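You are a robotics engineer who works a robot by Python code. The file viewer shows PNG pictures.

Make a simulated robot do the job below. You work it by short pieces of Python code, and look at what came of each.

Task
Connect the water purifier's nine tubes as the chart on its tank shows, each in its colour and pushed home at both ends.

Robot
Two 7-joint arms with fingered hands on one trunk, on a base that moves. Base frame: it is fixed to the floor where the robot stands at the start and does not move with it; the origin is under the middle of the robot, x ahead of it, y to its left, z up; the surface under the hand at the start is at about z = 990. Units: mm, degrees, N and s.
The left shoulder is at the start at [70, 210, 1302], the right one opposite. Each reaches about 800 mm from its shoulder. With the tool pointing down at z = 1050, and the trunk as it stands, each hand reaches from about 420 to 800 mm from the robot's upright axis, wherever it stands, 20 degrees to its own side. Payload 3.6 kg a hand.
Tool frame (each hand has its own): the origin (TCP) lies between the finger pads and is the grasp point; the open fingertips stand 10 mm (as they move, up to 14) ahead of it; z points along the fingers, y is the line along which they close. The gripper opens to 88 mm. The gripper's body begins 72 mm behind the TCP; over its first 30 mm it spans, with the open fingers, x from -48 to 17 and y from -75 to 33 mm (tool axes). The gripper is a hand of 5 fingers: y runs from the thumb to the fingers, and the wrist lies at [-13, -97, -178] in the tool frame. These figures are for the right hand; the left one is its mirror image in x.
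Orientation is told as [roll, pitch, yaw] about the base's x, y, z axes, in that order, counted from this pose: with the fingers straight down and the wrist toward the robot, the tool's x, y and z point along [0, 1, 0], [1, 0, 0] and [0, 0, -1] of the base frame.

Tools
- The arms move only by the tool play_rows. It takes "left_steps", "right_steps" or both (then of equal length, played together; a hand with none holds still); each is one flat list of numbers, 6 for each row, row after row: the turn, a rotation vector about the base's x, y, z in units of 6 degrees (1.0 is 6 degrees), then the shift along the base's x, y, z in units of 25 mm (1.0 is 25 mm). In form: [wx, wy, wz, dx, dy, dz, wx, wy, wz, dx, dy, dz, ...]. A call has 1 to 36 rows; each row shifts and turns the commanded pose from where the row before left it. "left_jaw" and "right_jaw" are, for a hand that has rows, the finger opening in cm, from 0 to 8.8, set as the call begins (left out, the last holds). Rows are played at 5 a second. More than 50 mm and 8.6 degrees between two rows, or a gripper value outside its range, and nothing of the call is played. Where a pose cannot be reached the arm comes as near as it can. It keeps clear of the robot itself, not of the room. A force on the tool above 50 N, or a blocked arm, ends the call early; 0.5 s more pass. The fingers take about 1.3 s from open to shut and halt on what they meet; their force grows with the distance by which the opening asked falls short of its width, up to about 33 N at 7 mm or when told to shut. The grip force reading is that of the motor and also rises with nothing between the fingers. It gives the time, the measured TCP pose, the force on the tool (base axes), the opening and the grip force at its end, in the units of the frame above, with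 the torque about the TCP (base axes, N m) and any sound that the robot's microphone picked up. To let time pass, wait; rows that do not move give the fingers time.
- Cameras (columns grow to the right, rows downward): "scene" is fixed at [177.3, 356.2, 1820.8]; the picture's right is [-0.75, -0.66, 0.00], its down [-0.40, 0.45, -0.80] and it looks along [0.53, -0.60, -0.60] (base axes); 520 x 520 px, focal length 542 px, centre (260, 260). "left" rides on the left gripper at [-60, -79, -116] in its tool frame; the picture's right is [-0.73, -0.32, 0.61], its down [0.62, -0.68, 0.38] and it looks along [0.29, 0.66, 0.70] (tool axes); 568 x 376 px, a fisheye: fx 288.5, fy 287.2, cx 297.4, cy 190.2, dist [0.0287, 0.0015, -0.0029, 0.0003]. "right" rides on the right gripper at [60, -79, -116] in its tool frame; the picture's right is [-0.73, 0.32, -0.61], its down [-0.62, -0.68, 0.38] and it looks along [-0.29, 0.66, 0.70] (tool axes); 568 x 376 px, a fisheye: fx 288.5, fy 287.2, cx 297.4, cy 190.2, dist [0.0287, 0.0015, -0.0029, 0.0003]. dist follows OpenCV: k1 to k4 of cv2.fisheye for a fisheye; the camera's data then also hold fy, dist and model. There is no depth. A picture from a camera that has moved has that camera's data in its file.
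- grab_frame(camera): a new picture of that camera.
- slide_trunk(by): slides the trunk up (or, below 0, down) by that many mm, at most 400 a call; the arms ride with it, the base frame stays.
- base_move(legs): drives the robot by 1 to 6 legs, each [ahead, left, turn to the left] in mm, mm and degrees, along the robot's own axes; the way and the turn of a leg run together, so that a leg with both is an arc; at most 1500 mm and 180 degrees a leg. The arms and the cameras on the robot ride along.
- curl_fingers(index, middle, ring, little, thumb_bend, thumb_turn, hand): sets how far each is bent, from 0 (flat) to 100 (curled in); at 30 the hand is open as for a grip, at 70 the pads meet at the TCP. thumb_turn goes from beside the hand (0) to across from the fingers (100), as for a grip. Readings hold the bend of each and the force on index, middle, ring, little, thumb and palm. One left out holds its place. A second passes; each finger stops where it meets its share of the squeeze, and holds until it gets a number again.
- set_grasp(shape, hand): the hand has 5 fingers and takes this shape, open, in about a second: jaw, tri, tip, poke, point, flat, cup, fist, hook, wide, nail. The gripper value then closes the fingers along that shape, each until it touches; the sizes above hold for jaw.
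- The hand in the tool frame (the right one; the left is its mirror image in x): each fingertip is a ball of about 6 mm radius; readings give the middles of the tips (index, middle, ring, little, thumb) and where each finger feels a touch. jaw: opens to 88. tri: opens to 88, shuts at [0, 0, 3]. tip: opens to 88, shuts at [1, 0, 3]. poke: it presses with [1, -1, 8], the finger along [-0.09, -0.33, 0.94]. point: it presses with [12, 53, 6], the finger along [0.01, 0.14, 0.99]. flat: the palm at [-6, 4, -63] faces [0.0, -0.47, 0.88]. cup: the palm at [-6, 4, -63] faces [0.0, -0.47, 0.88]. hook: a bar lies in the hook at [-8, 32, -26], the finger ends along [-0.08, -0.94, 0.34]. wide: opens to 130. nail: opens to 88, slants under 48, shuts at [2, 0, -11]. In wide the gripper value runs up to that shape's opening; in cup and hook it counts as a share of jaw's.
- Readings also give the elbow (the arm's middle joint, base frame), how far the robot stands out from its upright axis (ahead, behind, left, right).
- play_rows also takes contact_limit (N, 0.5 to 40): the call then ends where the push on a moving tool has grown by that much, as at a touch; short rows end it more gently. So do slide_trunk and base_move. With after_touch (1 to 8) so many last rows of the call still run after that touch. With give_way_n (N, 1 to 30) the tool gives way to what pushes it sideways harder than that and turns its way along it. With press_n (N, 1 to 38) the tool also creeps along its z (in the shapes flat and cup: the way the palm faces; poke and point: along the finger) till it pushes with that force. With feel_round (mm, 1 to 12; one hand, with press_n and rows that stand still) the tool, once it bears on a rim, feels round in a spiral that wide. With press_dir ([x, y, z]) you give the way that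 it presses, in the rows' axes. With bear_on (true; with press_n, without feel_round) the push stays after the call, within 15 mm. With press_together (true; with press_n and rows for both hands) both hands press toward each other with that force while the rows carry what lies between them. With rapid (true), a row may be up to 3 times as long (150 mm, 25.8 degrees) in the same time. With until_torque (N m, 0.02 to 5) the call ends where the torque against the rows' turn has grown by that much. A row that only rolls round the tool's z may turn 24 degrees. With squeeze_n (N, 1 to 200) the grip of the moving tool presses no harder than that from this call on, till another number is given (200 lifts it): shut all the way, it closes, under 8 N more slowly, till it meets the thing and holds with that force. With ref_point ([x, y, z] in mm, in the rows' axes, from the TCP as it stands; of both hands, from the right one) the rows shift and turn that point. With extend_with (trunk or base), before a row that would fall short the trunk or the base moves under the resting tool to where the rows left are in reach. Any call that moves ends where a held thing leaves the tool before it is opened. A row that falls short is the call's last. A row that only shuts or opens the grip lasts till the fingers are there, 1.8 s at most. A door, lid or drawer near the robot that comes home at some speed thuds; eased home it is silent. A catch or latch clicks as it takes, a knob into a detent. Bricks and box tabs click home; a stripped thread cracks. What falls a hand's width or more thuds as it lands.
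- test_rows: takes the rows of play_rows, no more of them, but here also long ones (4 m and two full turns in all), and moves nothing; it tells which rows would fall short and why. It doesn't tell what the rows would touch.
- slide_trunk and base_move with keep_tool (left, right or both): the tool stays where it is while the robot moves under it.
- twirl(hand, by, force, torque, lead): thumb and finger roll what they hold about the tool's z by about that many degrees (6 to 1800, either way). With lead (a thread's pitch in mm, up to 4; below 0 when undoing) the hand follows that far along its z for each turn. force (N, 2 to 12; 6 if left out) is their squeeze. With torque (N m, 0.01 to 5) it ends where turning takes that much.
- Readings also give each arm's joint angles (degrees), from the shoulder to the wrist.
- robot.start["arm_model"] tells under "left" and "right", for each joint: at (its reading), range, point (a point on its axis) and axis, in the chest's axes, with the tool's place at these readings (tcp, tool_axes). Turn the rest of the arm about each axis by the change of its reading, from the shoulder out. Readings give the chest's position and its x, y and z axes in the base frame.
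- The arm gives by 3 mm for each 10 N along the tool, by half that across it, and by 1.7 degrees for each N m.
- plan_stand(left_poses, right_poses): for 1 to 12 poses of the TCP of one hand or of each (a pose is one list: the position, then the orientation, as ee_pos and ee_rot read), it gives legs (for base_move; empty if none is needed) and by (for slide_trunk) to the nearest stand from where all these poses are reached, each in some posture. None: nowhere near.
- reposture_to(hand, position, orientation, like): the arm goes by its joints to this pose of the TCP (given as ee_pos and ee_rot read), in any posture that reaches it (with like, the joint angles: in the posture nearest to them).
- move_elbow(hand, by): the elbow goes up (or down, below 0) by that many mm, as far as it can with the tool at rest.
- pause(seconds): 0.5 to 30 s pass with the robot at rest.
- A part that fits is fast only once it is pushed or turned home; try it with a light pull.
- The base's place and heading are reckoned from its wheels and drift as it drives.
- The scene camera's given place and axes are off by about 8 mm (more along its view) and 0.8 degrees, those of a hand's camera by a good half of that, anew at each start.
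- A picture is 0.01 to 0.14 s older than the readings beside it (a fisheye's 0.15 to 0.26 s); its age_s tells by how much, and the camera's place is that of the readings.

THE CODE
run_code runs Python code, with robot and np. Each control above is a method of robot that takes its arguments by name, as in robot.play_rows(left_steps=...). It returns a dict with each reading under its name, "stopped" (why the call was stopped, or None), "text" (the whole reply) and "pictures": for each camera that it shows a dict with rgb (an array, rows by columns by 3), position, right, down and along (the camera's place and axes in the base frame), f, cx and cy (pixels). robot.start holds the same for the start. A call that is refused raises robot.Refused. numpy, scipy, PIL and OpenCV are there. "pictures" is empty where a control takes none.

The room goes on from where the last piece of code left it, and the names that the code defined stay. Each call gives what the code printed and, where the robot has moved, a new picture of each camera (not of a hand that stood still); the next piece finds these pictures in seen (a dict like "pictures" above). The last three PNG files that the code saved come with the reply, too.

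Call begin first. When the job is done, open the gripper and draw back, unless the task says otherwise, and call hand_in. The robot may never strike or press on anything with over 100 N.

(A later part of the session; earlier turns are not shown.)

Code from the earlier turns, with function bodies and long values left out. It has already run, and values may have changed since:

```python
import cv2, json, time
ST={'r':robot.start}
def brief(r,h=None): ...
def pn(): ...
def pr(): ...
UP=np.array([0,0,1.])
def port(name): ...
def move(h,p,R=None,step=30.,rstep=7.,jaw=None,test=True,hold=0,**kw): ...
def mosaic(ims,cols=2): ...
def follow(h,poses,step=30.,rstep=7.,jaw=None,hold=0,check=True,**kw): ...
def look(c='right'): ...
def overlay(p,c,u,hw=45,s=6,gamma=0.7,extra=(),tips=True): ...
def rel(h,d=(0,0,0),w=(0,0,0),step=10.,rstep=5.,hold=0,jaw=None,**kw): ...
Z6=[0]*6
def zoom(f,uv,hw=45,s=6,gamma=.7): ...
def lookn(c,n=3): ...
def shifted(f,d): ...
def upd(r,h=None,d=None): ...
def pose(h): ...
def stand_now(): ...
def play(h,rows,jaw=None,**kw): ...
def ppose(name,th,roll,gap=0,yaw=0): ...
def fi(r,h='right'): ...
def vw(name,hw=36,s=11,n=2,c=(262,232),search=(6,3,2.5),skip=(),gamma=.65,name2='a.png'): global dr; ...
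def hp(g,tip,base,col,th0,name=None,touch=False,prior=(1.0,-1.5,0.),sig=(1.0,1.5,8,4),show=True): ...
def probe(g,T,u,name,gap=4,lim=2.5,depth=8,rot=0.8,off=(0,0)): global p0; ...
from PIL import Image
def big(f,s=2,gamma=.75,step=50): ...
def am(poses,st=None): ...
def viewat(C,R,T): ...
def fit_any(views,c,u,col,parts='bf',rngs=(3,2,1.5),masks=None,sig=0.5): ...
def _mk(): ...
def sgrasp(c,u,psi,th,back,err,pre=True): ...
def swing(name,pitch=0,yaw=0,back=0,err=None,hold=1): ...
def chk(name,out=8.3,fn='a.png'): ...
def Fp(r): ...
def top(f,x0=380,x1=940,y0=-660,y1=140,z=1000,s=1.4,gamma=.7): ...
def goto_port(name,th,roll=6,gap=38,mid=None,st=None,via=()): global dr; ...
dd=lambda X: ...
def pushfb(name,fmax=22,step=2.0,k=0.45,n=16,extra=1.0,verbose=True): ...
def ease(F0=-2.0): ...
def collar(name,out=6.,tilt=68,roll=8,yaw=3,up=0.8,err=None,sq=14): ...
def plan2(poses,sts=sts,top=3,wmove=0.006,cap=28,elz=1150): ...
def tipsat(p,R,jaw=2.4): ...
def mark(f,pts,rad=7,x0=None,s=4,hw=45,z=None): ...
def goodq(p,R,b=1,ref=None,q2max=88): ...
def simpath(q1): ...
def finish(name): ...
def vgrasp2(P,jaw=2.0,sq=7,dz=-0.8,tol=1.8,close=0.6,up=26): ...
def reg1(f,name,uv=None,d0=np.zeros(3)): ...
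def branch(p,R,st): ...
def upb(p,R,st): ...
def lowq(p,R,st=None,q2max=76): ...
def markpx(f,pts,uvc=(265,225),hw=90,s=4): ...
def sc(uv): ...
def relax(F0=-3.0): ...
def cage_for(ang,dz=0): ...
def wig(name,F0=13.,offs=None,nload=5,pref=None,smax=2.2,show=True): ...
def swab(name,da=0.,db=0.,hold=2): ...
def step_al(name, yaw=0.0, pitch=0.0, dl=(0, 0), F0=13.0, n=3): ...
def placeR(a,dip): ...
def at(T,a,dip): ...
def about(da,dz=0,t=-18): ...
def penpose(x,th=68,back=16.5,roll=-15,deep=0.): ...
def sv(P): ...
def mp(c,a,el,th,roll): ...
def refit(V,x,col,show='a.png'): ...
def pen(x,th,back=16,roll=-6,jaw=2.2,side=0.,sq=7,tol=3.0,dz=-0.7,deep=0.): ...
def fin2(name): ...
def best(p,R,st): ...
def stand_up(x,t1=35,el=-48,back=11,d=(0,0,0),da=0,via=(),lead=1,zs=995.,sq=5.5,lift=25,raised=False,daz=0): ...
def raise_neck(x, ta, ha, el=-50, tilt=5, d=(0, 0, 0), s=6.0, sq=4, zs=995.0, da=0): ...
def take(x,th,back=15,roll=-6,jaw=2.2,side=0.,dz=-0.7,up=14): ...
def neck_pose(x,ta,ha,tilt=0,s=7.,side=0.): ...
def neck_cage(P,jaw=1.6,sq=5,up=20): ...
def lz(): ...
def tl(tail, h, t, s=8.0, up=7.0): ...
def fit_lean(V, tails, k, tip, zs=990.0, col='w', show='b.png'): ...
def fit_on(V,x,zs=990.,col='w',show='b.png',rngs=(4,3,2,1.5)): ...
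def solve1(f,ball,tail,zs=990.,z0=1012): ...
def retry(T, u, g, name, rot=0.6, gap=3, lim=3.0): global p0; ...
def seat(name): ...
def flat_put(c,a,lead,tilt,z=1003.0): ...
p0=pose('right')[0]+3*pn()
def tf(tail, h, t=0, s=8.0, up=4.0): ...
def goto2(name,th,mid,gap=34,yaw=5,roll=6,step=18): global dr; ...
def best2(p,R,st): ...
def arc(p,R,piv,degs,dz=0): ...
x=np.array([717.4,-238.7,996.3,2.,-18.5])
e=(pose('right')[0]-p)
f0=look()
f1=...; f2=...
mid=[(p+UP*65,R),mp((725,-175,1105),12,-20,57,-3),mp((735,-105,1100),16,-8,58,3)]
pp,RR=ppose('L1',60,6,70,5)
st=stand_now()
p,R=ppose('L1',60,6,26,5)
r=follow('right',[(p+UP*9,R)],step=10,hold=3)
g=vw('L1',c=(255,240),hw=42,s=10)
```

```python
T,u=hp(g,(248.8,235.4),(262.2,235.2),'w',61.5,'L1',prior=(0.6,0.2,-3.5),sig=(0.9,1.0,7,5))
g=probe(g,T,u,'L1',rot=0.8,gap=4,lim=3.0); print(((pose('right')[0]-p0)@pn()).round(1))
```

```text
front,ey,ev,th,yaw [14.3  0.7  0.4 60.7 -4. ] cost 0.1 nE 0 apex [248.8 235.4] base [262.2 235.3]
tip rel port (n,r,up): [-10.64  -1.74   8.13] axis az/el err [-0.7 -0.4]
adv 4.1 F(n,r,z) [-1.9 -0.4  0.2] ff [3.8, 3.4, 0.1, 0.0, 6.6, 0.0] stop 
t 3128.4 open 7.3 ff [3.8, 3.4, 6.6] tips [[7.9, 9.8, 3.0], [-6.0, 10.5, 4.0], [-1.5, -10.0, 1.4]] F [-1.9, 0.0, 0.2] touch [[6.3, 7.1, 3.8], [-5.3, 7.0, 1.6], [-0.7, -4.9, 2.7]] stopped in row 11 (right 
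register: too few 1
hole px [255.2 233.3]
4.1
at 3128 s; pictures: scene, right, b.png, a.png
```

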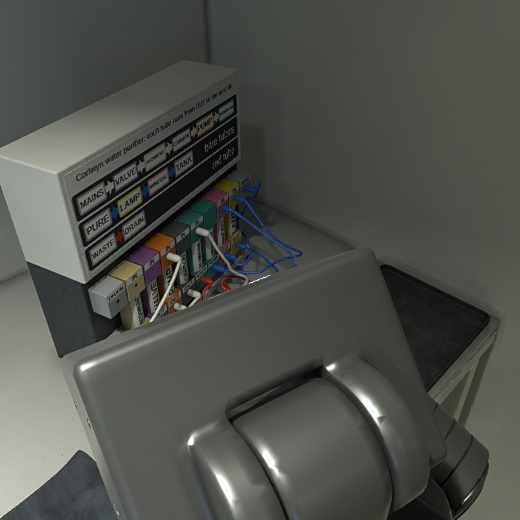

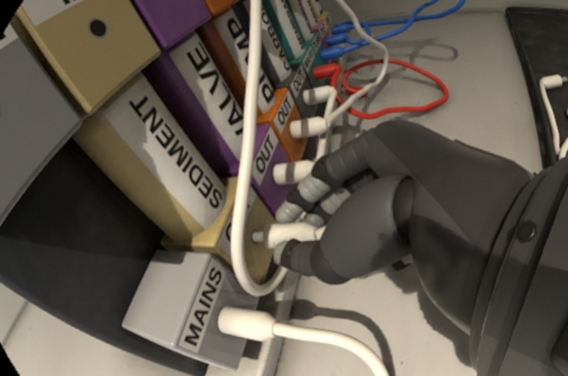

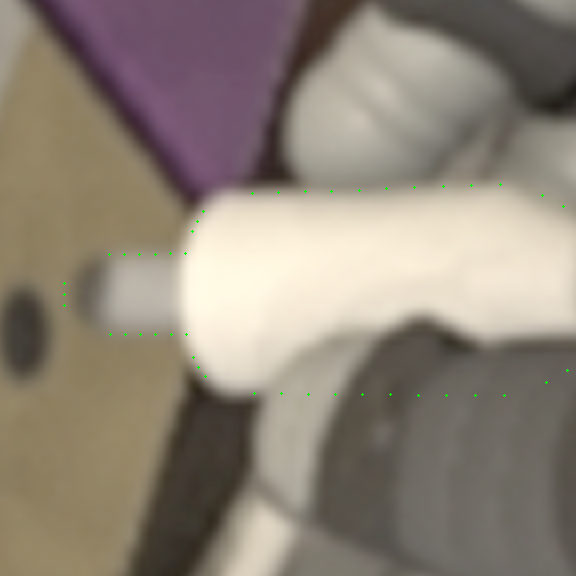

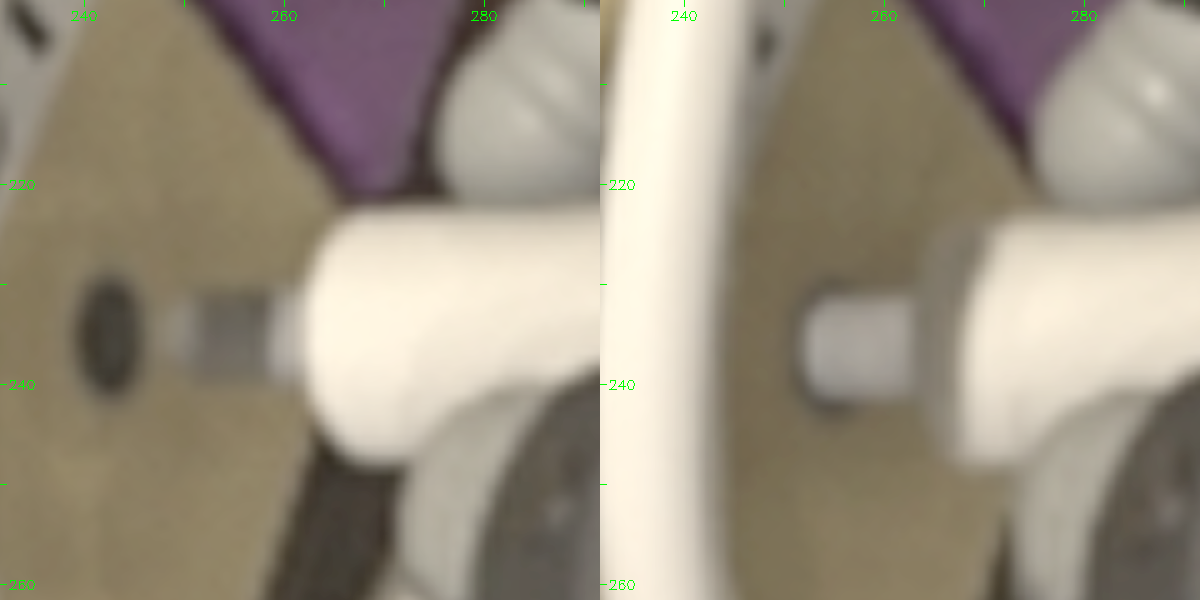

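```python
r=rel('right',pn()*1.2,step=2,hold=1); ok=seat('L1'); print(ok)
```

```text
t 3130.9 open 3.8 ff [4.3, 3.7, 6.2] tips [[7.3, 8.7, 4.1], [-6.0, 10.5, 4.0], [-1.1, -11.0, 3.1]] F [-2.36, -0.73, 0.47] touch [[5.9, 6.8, 5.0], [-6.4, 6.5, 1.8], [-1.6, -6.1, 3.3]] 
(0, 0) n,a,b [ 2.4  0.4 -0. ] F [-3.7  0.4  0.3] ff [4.6, 4.9, 7.7] op 5.1
(0, 0) n,a,b [4.6 0.3 0.3] F [-5.7  0.2  1.1] ff [4.2, 3.9, 7.1] op 3.9
(0, 0) n,a,b [6.6 0.5 0.1] F [-7.9  0.6  1.3] ff [5.8, 3.7, 7.9] op 4.7
NO SNAP L1 t 3135.3
t 3135.3 open 4.7 ff [5.8, 3.7, 7.9] tips [[7.4, 9.2, 3.5], [-8.3, 8.8, 2.7], [-1.4, -9.2, 2.9]] F [-7.62, -2.03, 1.3] touch [[6.2, 5.4, 4.1], [-3.8, 5.9, 2.0], [-1.2, -6.2, 3.0]] 
False
at 3135 s; pictures: scene, right, a.png, b.png
```

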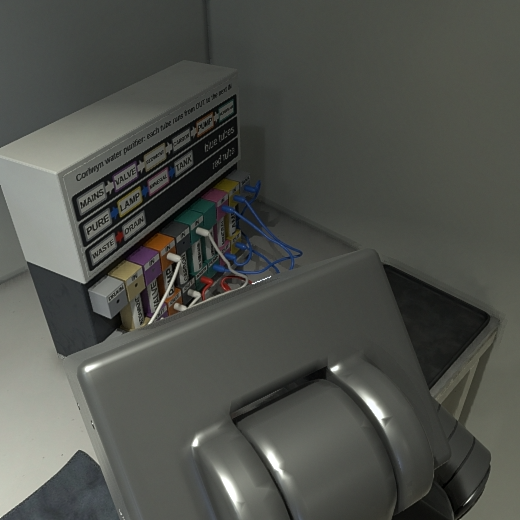

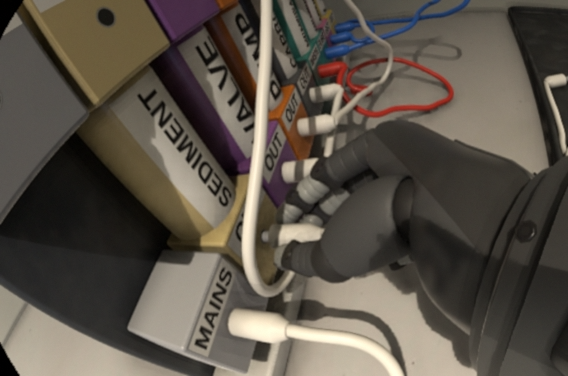

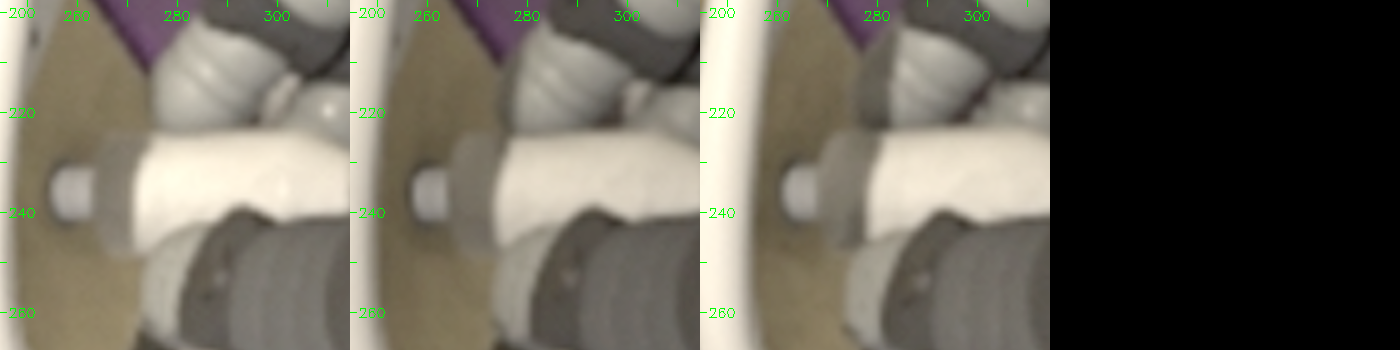

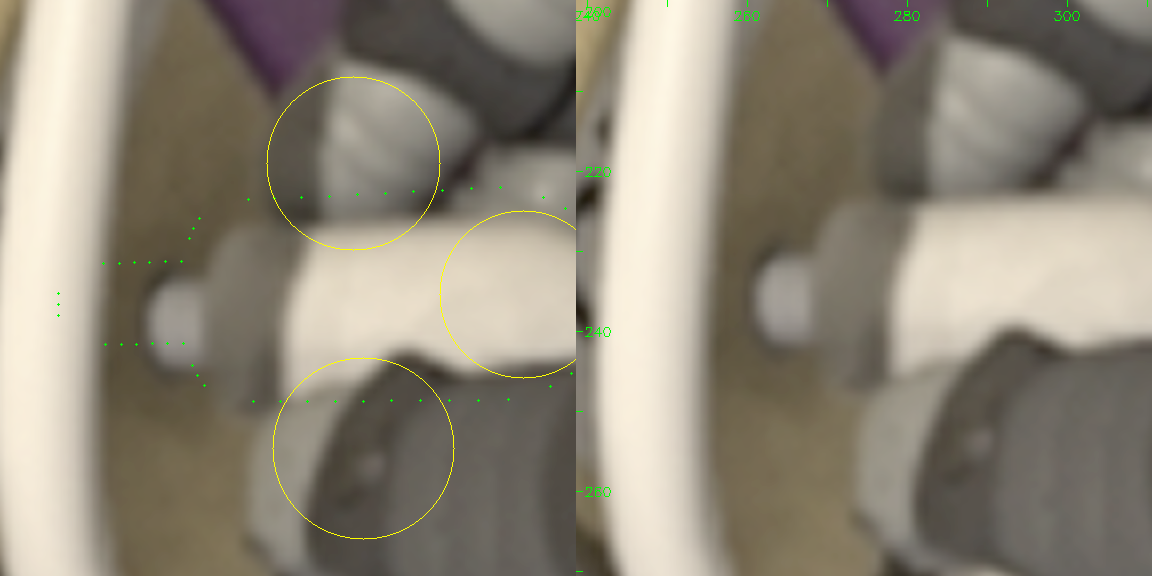

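```python
r=rel('right',-pn()*0.8,step=2,hold=1); print(Fp(r))
r=play('right',[Z6]*5,jaw=0.0,squeeze_n=13); fi(r); print(Fp(r)); f=look()
Image.fromarray(zoom(f,(285,233),40,8,.65)).save('a.png')
```

```text
[-3.5  0.4 -0.3]
t 3137.7 open 1.8 ff [10.6, 5.7, 13.3] tips [[9.2, 10.0, 3.6], [-8.6, 7.6, 3.9], [-2.0, -8.1, 1.8]] F [-2.2, -0.68, 0.98] touch [[6.6, 7.8, 4.7], [-5.3, 6.1, 1.7], [-1.0, -3.9, 2.2]] 
[-2.3  0.3  1. ]
at 3138 s; pictures: scene, a.png
```

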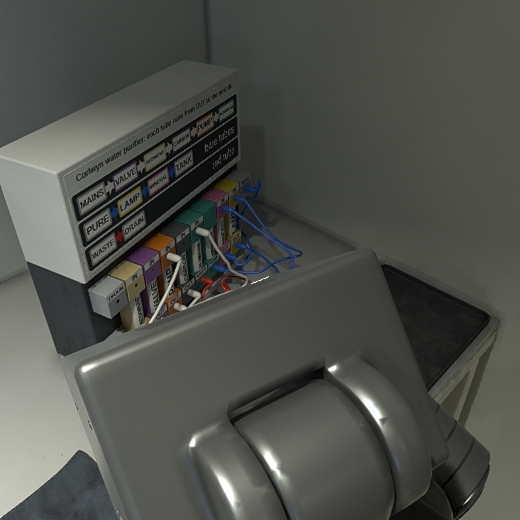

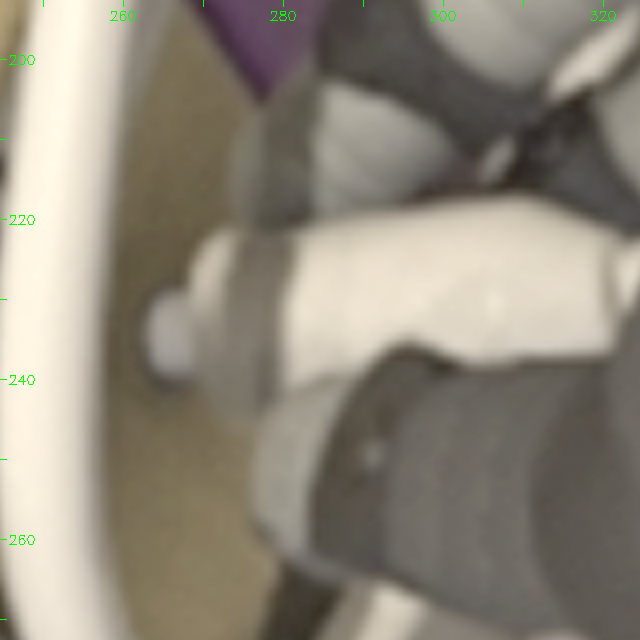

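```python
ok=wig('L1',F0=15,offs=[(0,0),(1.0,0),(-1.0,0)],nload=5,smax=2.0)
if ok: fin2('L1')
else: fi(ST['r'])
```

```text
(0, 0) n,a,b [ 1.8 -0.2 -0. ] F [-5.1 -0.4  1.4] ff [10.2, 6.0, 13.7] op 1.8
(0, 0) n,a,b [ 3.4 -0.1 -0.1] F [-9.4 -0.9  2.2] ff [10.6, 6.5, 14.0] op 1.9
(0, 0) n,a,b [ 4.9 -0.1 -0.1] F [-11.8  -1.    2.1] ff [11.2, 7.0, 14.1] op 2.3
(0, 0) n,a,b [ 5.8 -0.1 -0.2] F [-14.1  -1.7   1.6] ff [11.0, 7.4, 14.6] op 2.0
(0, 0) n,a,b [ 5.7 -0.2 -0.2] F [-14.   -0.9   1.2] ff [11.1, 7.1, 14.5] op 2.0
(0, 0) n,a,b [ 5.7 -0.2 -0.2] F [-14.6  -1.1   2.3] ff [11.1, 7.1, 14.6] op 2.0
(1.0, 0) n,a,b [5.5 0.8 0. ] F [-13.2  -2.5   2.5] ff [10.9, 5.9, 14.7] op 2.0
(-1.0, 0) n,a,b [ 5.9 -0.6  0. ] F [-15.1  -2.1   0.3] ff [12.3, 6.5, 14.6] op 2.0
NO SNAP L1 t 3143.8
t 3143.8 open 2.0 ff [12.3, 6.5, 14.6] tips [[7.5, 9.8, 3.6], [-9.2, 6.0, 2.9], [-4.2, -6.9, 1.9]] F [-15.21, -0.81, 0.33] touch [[7.4, 8.1, 6.0], [-5.8, 5.2, 1.0], [-3.9, -3.9, 1.6]]
at 3144 s; pictures: scene, right, a.png
```

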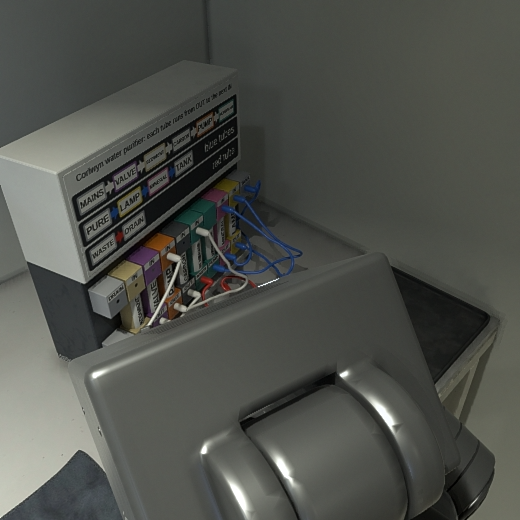

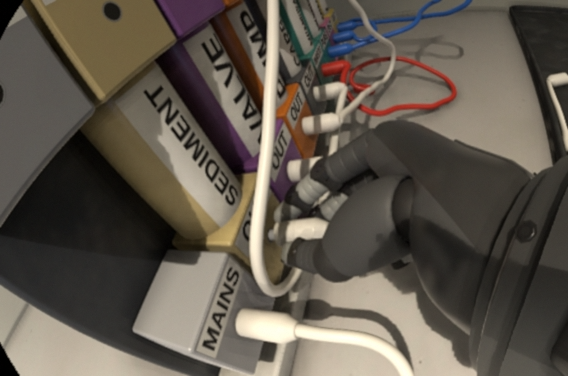

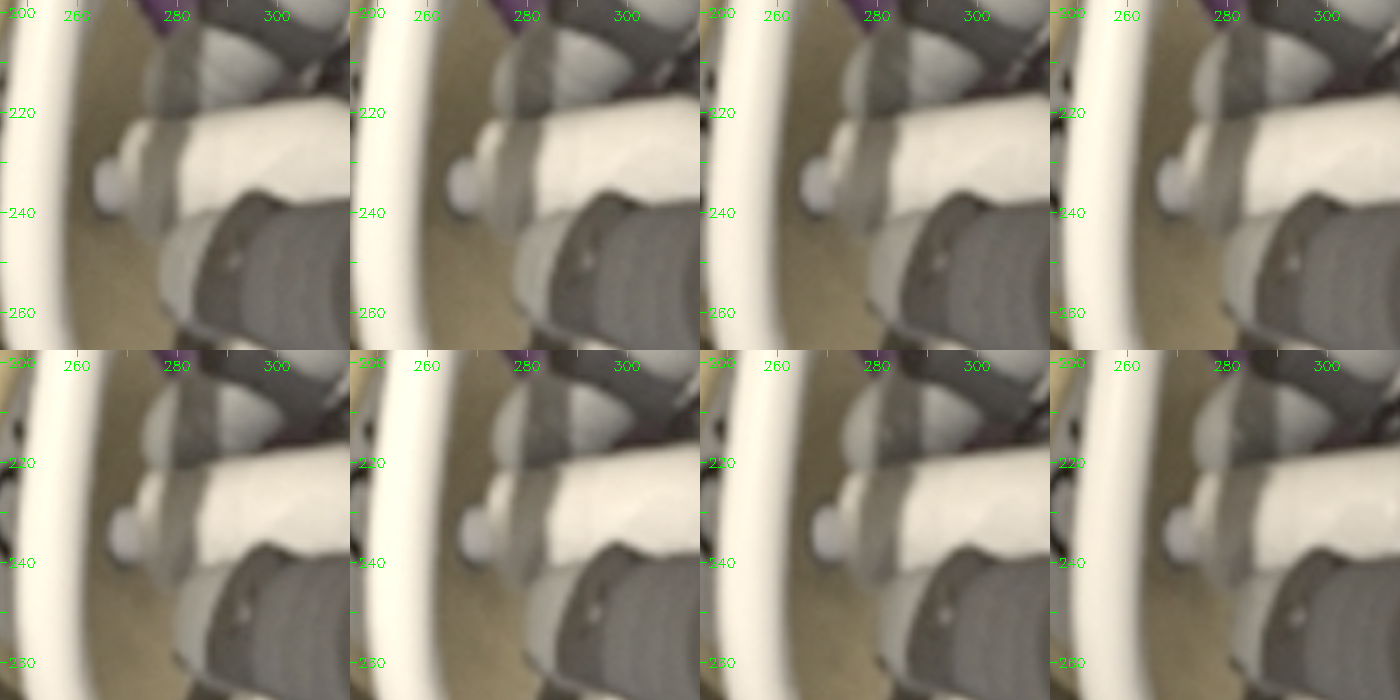

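```python
relax(-3.0); fi(ST['r'])
f=lookn('right',3)
Image.fromarray(mosaic([overlay(f,port('L1')-5.5*pn(),pn(),hw=40,s=8,tips=False),zoom(f,(290,235),40,8,.65)],2)).save('a.png')
```

```text
relaxed [-1.6 -0.2  1.4]
t 3148.3 open 1.8 ff [10.6, 5.0, 12.7] tips [[9.2, 10.8, 4.5], [-9.2, 6.0, 2.9], [-3.6, -6.6, 1.6]] F [-1.59, -0.1, 1.35] touch [[7.1, 8.6, 5.4], [-5.7, 5.2, 1.4], [-2.1, -3.8, 2.4]]
at 3148 s; pictures: scene, a.png
```

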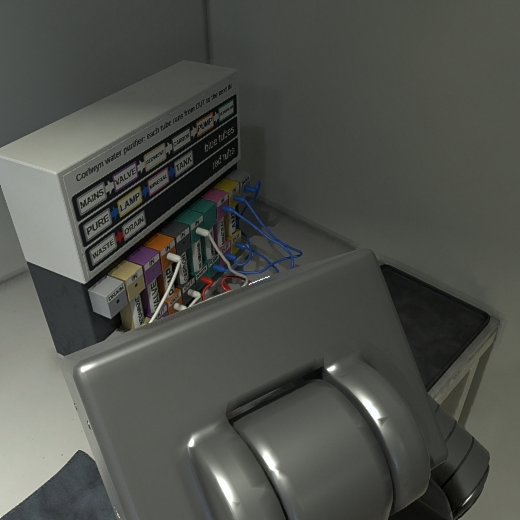

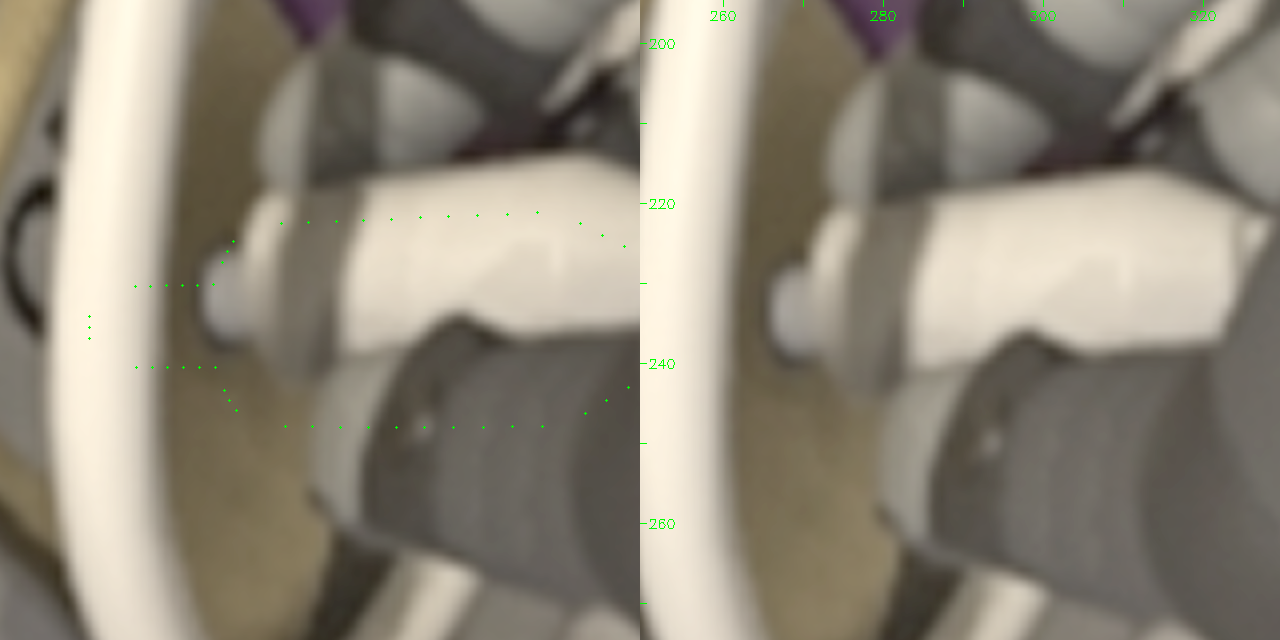

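```python
dr=np.array([-0.8,2.2,-0.9,0,0,0])
r=swing('L1',pitch=3,yaw=-1.5,hold=2); fi(r)
ok=step_al('L1',yaw=0.8,pitch=2.5,F0=14,n=6)
if ok: fin2('L1')
```

```text
t 3149.2 open 1.8 ff [10.5, 4.9, 12.0] tips [[8.9, 10.7, 5.2], [-9.5, 4.9, 2.8], [-3.6, -6.6, 1.6]] F [-1.93, -0.34, 1.83] touch [[6.7, 7.9, 4.2], [-5.5, 5.6, 0.9], [-2.3, -2.8, 2.1]] 
F [-3.8 -0.8  1.6] ff [10.0, 5.0, 12.5] tips [[8.9, 10.7, 5.2], [-9.5, 4.9, 2.8], [-3.6, -6.6, 1.6]]
F [-6.9 -0.3  1.3] ff [10.7, 5.2, 12.5] tips [[8.9, 10.7, 5.2], [-9.5, 4.9, 2.8], [-4.4, -5.8, 1.5]]
F [-7.8 -1.5  1.2] ff [10.1, 5.5, 12.9] tips [[8.9, 10.7, 5.2], [-9.5, 4.9, 2.8], [-4.4, -5.8, 1.5]]
F [-11.   -1.2   1.3] ff [10.7, 5.9, 13.1] tips [[8.9, 10.7, 5.2], [-8.0, 3.1, 2.6], [-3.8, -6.2, 0.9]]
F [-13.   -2.1   0.6] ff [12.4, 5.9, 13.5] tips [[8.9, 9.2, 3.9], [-9.4, 3.3, 2.3], [-3.8, -6.2, 0.9]]
F [-12.9  -2.2   1.1] ff [15.3, 5.3, 12.5] tips [[8.9, 9.2, 3.9], [-8.9, 2.8, 1.3], [-4.6, -5.3, 0.9]]
NO SNAP 3154.2
at 3154 s; pictures: scene, right, a.png
```

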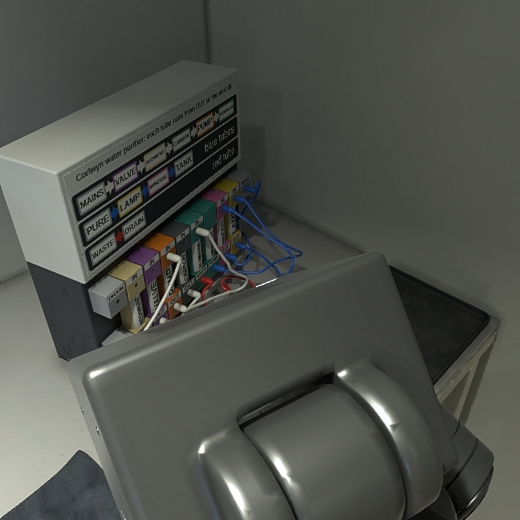

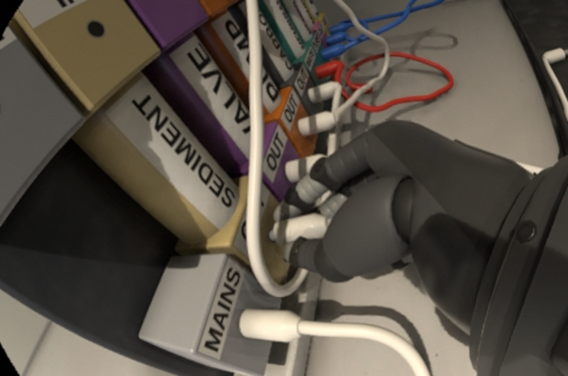

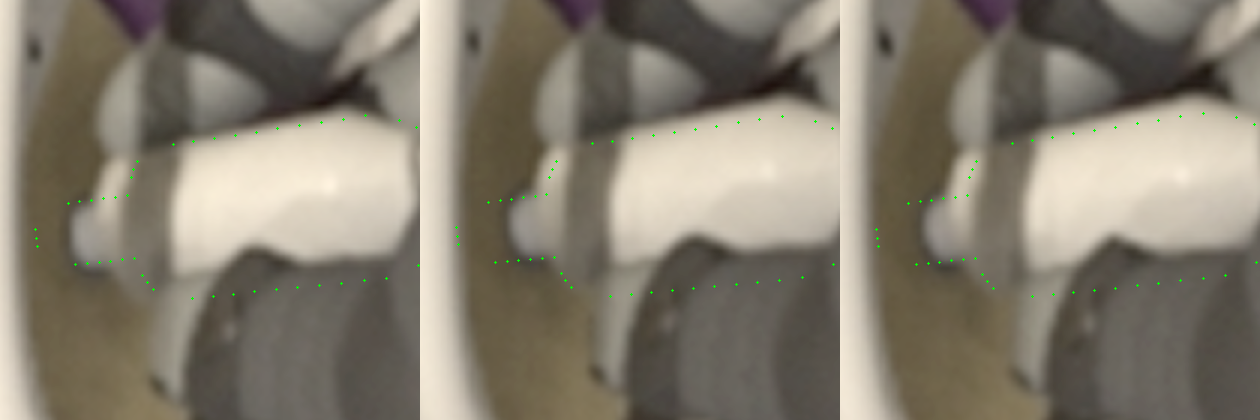

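```python
r=ease(); fi(r); f0=look()
_,R=ppose('L1',60,6,8,5); tgt=p0+6.5*pn()
print((tgt-pose('right')[0]).round(1))
r=move('right',tgt,R,step=2,rstep=2,test=False,hold=2); fi(r)
g=shifted(lookn('right',3),dr*[1,1,1,0,0,0])
Image.fromarray(mosaic([zoom(f0,(285,235),40,8,.65),overlay(g,port('L1')-4*pn(),pn(),hw=40,s=8,tips=True)],2)).save('a.png')
```

```text
eased [ 0.9 -0.1  1.1]
t 3159.6 open 29.4 ff [0.0, 0.0, 0.1] tips [[7.5, 19.5, 3.1], [-6.9, 19.9, 3.0], [0.5, -21.3, 1.1]] F [0.07, 0.75, 0.64] touch [] 
[-6.8 -3.3  3.1]
t 3161.1 open 29.4 ff [0.0, 0.0, 0.0] tips [[7.5, 19.5, 3.1], [-6.9, 19.9, 3.0], [0.5, -21.3, 1.1]] F [-0.09, 0.94, 0.05] touch []
at 3161 s; pictures: scene, right, a.png
```

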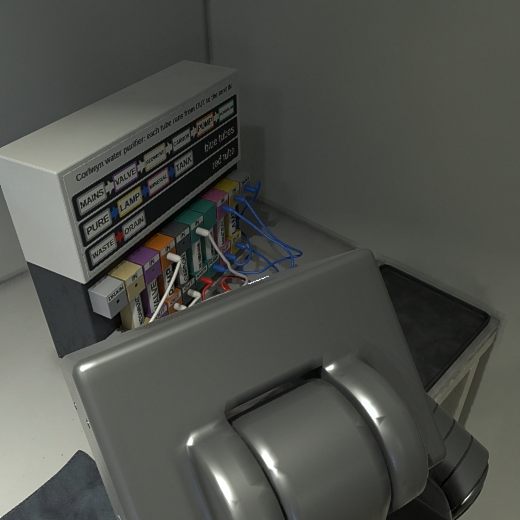

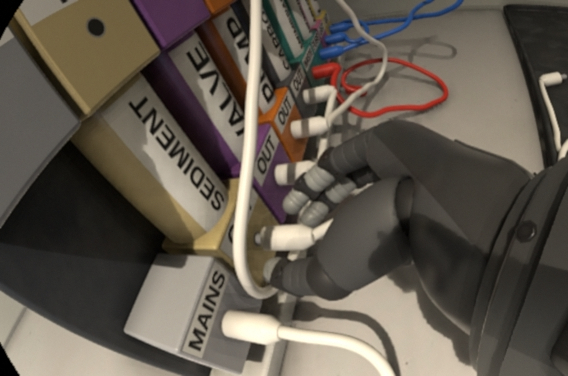

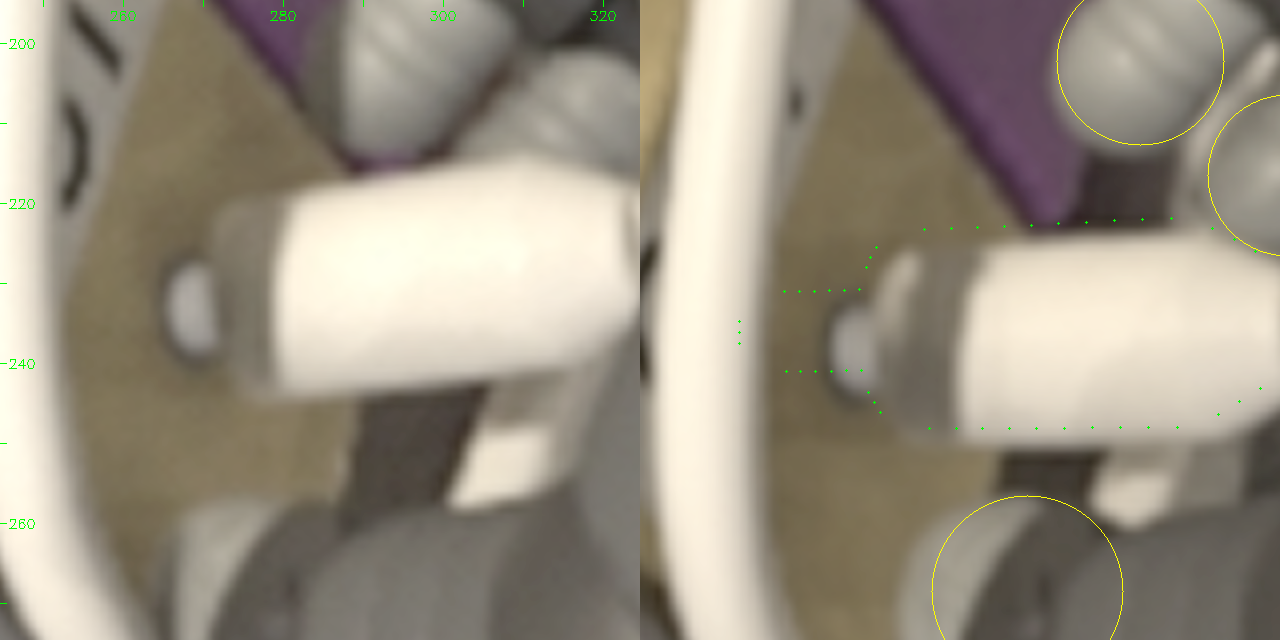

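```python
r=rel('right',-pr()*0.9,step=1,hold=1)
r=play('right',[Z6]*7,jaw=0.6,squeeze_n=7); fi(r); f0=look()
r=play('right',[Z6]*3,jaw=0.3,squeeze_n=12); fi(r); f1=look()
Image.fromarray(mosaic([zoom(f,(285,235),40,7,.65) for f in (f0,f1)],2)).save('b.png')
ff=r['right_finger forces']
if min(ff[0],ff[1])>3 and ff[4]>8.5:
    ok=wig('L1',F0=15.5,offs=[(0,0),(1.0,0),(-1.0,0)],nload=5,smax=2.3)
    if ok: fin2('L1')
    else: fi(ST['r'])
```

```text
t 3163.9 open 7.5 ff [4.0, 3.1, 6.7] tips [[7.8, 8.7, 4.4], [-6.7, 8.1, 3.3], [-0.5, -12.6, 2.5]] F [-0.22, -0.28, 0.0] touch [[5.8, 4.5, 4.5], [-4.7, 5.0, 2.4], [0.3, -7.8, 2.0]] 
t 3165.6 open 3.8 ff [5.5, 4.6, 8.6] tips [[8.9, 8.4, 4.3], [-7.2, 6.9, 4.5], [0.1, -12.1, 3.2]] F [-1.0, -1.09, 0.4] touch [[6.4, 4.6, 4.9], [-5.3, 5.5, 1.5], [1.0, -8.1, 2.5]] 
(0, 0) n,a,b [1.9 0.2 0.1] F [-5.   1.   0.6] ff [3.4, 2.8, 3.6] op 0.8
(0, 0) n,a,b [3.7 0.3 0. ] F [-5.9  1.9  1.2] ff [4.3, 2.4, 3.2] op 0.7
(0, 0) n,a,b [ 5.6  0.4 -0. ] F [-5.9  1.6  0.4] ff [4.0, 2.3, 3.5] op 0.6
(0, 0) n,a,b [ 7.7  0.3 -0.2] F [-5.7  2.2 -0.5] ff [4.2, 2.0, 3.1] op 0.5
(0, 0) n,a,b [ 9.5  0.4 -0.1] F [-7.1  1.7 -0.1] ff [5.4, 2.1, 3.5] op 0.5
(0, 0) n,a,b [7.5 0.9 0.6] F [-10.1   1.7   0.2] ff [9.6, 2.2, 3.8] op 0.5
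(1.0, 0) n,a,b [8.7 1.1 0.3] F [-14.3   2.1   0.3] ff [13.7, 2.0, 4.0] op 0.5
(-1.0, 0) n,a,b [ 9.1 -0.1  0.4] F [-17.    3.7  -0.1] ff [16.2, 2.7, 3.3] op 0.6
NO SNAP L1 t 3172.3
t 3172.3 open 0.6 ff [16.2, 2.7, 3.3] tips [[8.0, 7.7, 4.0], [-6.6, 5.5, 3.7], [-1.6, -13.4, 3.1]] F [-16.0, -6.81, -0.14] touch [[10.9, 8.3, 9.2], [-4.5, 2.5, 1.5], [-0.7, -7.8, 2.7]]
at 3172 s; pictures: scene, right, left, b.png, a.png
```

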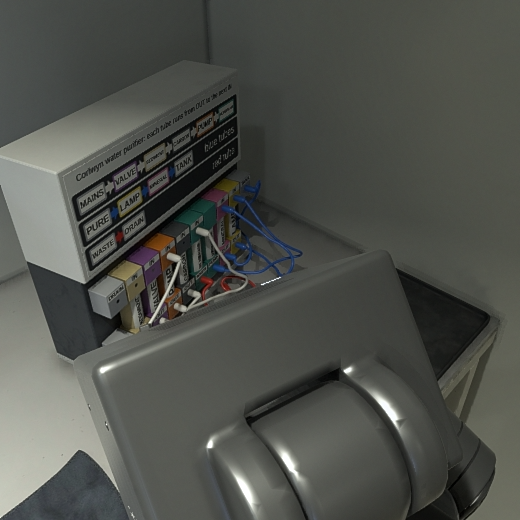

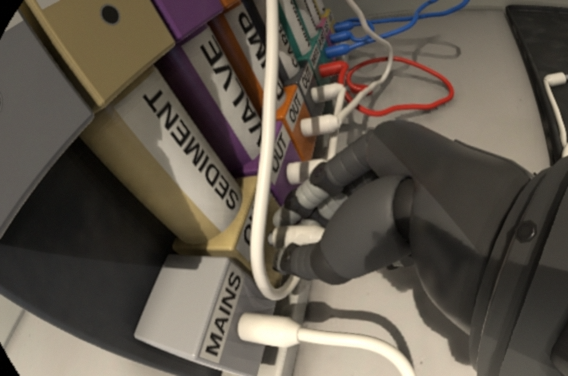

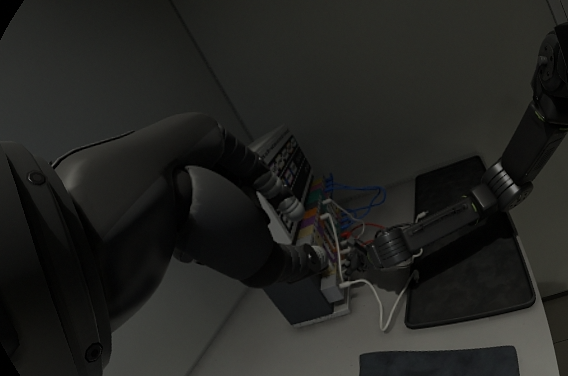

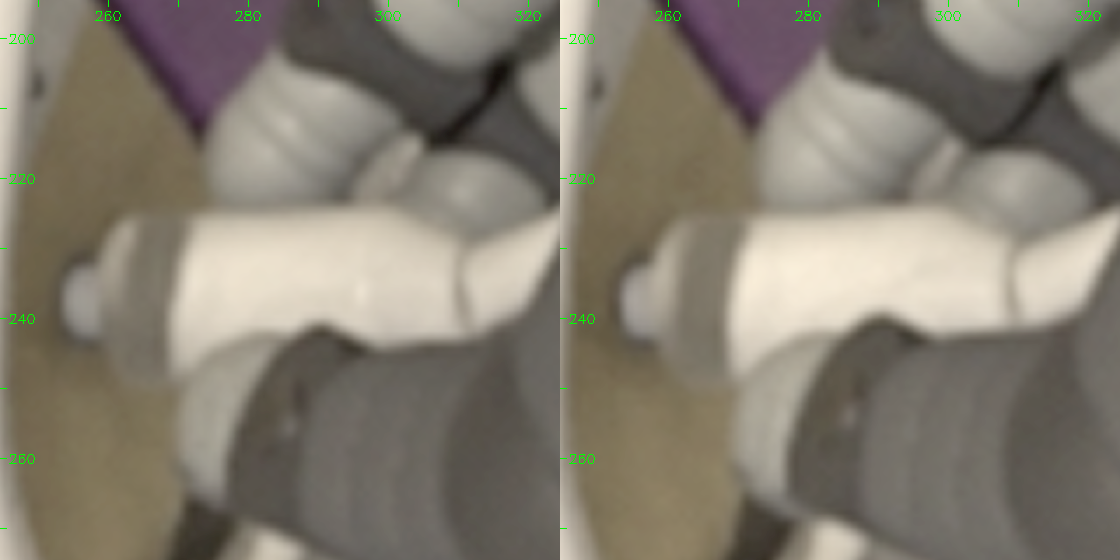

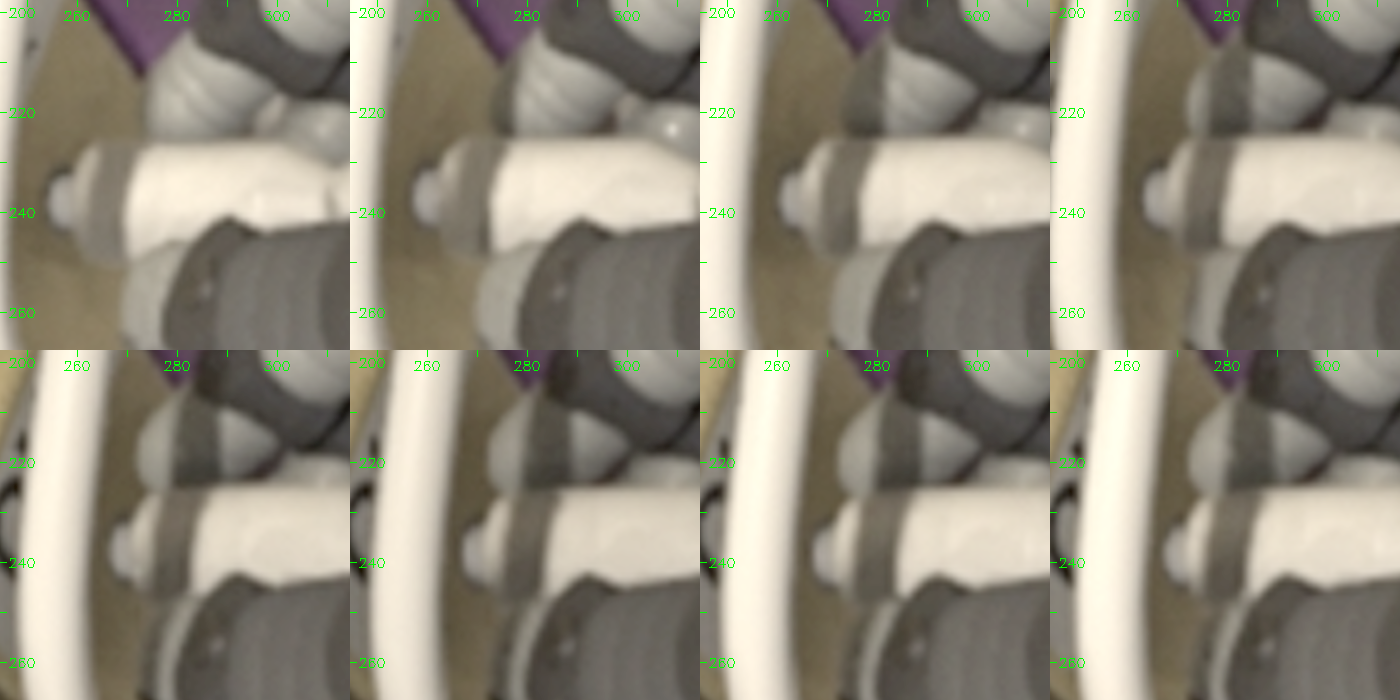

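```python
r=ease(); 
_,R=ppose('L1',60,6,8,5); tgt=p0+7.0*pn()-2.2*pr()
r=move('right',tgt,R,step=2,rstep=2,test=False,hold=2); fi(r); f0=look()
r=play('right',[Z6]*8,jaw=0.0,squeeze_n=13); fi(r); f1=look()
r=play('right',[Z6]*3); fi(r); print(Fp(r))
Image.fromarray(mosaic([zoom(f,(285,235),40,7,.65) for f in (f0,f1)],2)).save('b.png')
```

```text
eased [0.3 4.3 0.1]
t 3177.7 open 29.5 ff [0.0, 0.0, 0.1] tips [[6.9, 19.8, 2.9], [-7.3, 20.2, 3.4], [-0.1, -21.7, 2.5]] F [-0.58, 0.15, -0.21] touch [] 
t 3180.9 open 8.5 ff [6.7, 6.0, 11.4] tips [[6.7, 12.8, 3.2], [-7.1, 13.4, 3.2], [0.3, -5.1, 1.9]] F [-0.01, -0.24, 0.4] touch [[5.3, 10.5, 4.3], [-5.4, 11.3, 1.9], [0.2, -1.3, 3.6]] 
t 3181.6 open 8.5 ff [6.7, 5.9, 11.3] tips [[6.7, 12.8, 3.2], [-7.1, 13.4, 3.2], [0.3, -5.1, 1.9]] F [0.43, 0.04, 0.91] touch [[5.0, 10.1, 3.8], [-5.7, 11.1, 2.5], [-0.2, -1.7, 3.1]] 
[0.4 0.  0.9]
at 3182 s; pictures: scene, right, left, b.png
```

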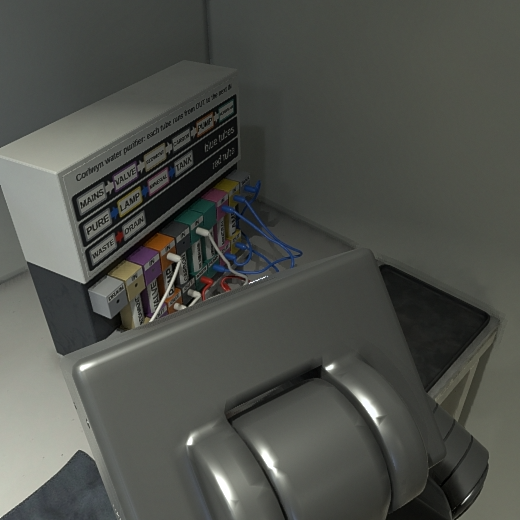

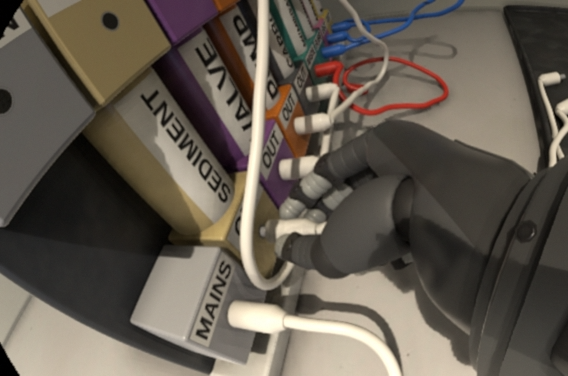

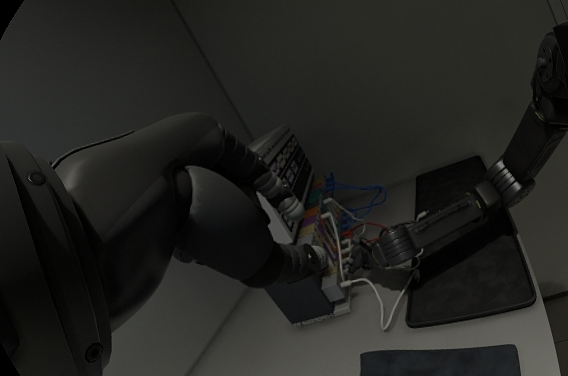

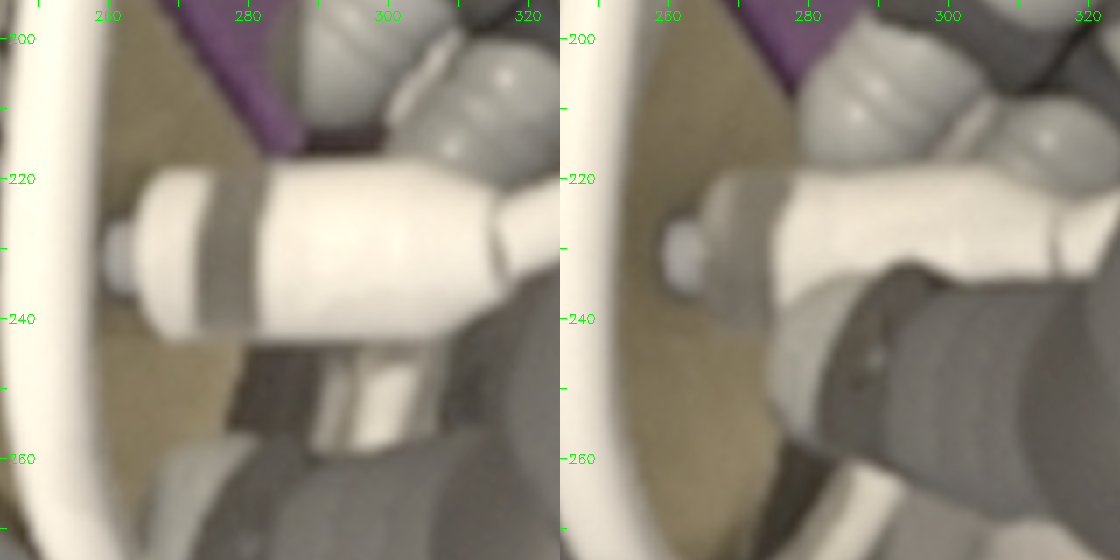

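```python
ok=wig('L1',F0=16,offs=[(0,0),(1.0,0),(-1.0,0)],nload=5,smax=2.0)
if ok: fin2('L1')
else: fi(ST['r'])
```

```text
(0, 0) n,a,b [ 1.5 -0.3 -0.4] F [-1.5  0.1  1.2] ff [6.9, 6.3, 11.9] op 8.6
(0, 0) n,a,b [ 2.7 -0.  -0.3] F [-4.8 -0.5  0.6] ff [6.8, 6.6, 12.8] op 8.6
(0, 0) n,a,b [ 4.1  0.1 -0.1] F [-9.1 -0.1  0.4] ff [6.8, 7.2, 13.5] op 8.6
(0, 0) n,a,b [ 5.6  0.1 -0.1] F [-10.9  -0.5   0.7] ff [6.9, 7.3, 13.9] op 8.9
(0, 0) n,a,b [ 7.1  0.1 -0.1] F [-13.   -2.    1.7] ff [6.9, 7.5, 14.6] op 9.0
(0, 0) n,a,b [ 7.9 -0.2  0. ] F [-14.2  -1.8   1.9] ff [7.0, 7.8, 14.9] op 9.3
(1.0, 0) n,a,b [8.3 0.4 0.1] F [-14.8  -1.9   2.4] ff [7.8, 7.7, 14.9] op 9.4
HEARD snap
(-1.0, 0) n,a,b [ 8.9 -0.9 -0.1] F [-12.   -1.3   2.3] ff [7.8, 7.3, 14.1] op 9.3
SEATED L1 t 3188.0
final [-11.9  -2.4   1.5] [7.3, 7.2, 0.0, 0.0, 14.7, 0.0]
final [-13.   -2.1   2. ] [7.2, 7.2, 0.0, 0.0, 14.5, 0.0]
eased [0.6 0.2 2.8]
reg right [ 0.7  -0.06 -2.29  0.01  0.01  0.1 ] {'U0': 0.01, 'U1': 0.03, 'U2': 0.02}
at 3197 s; pictures: scene, right, a.png, b.png
```

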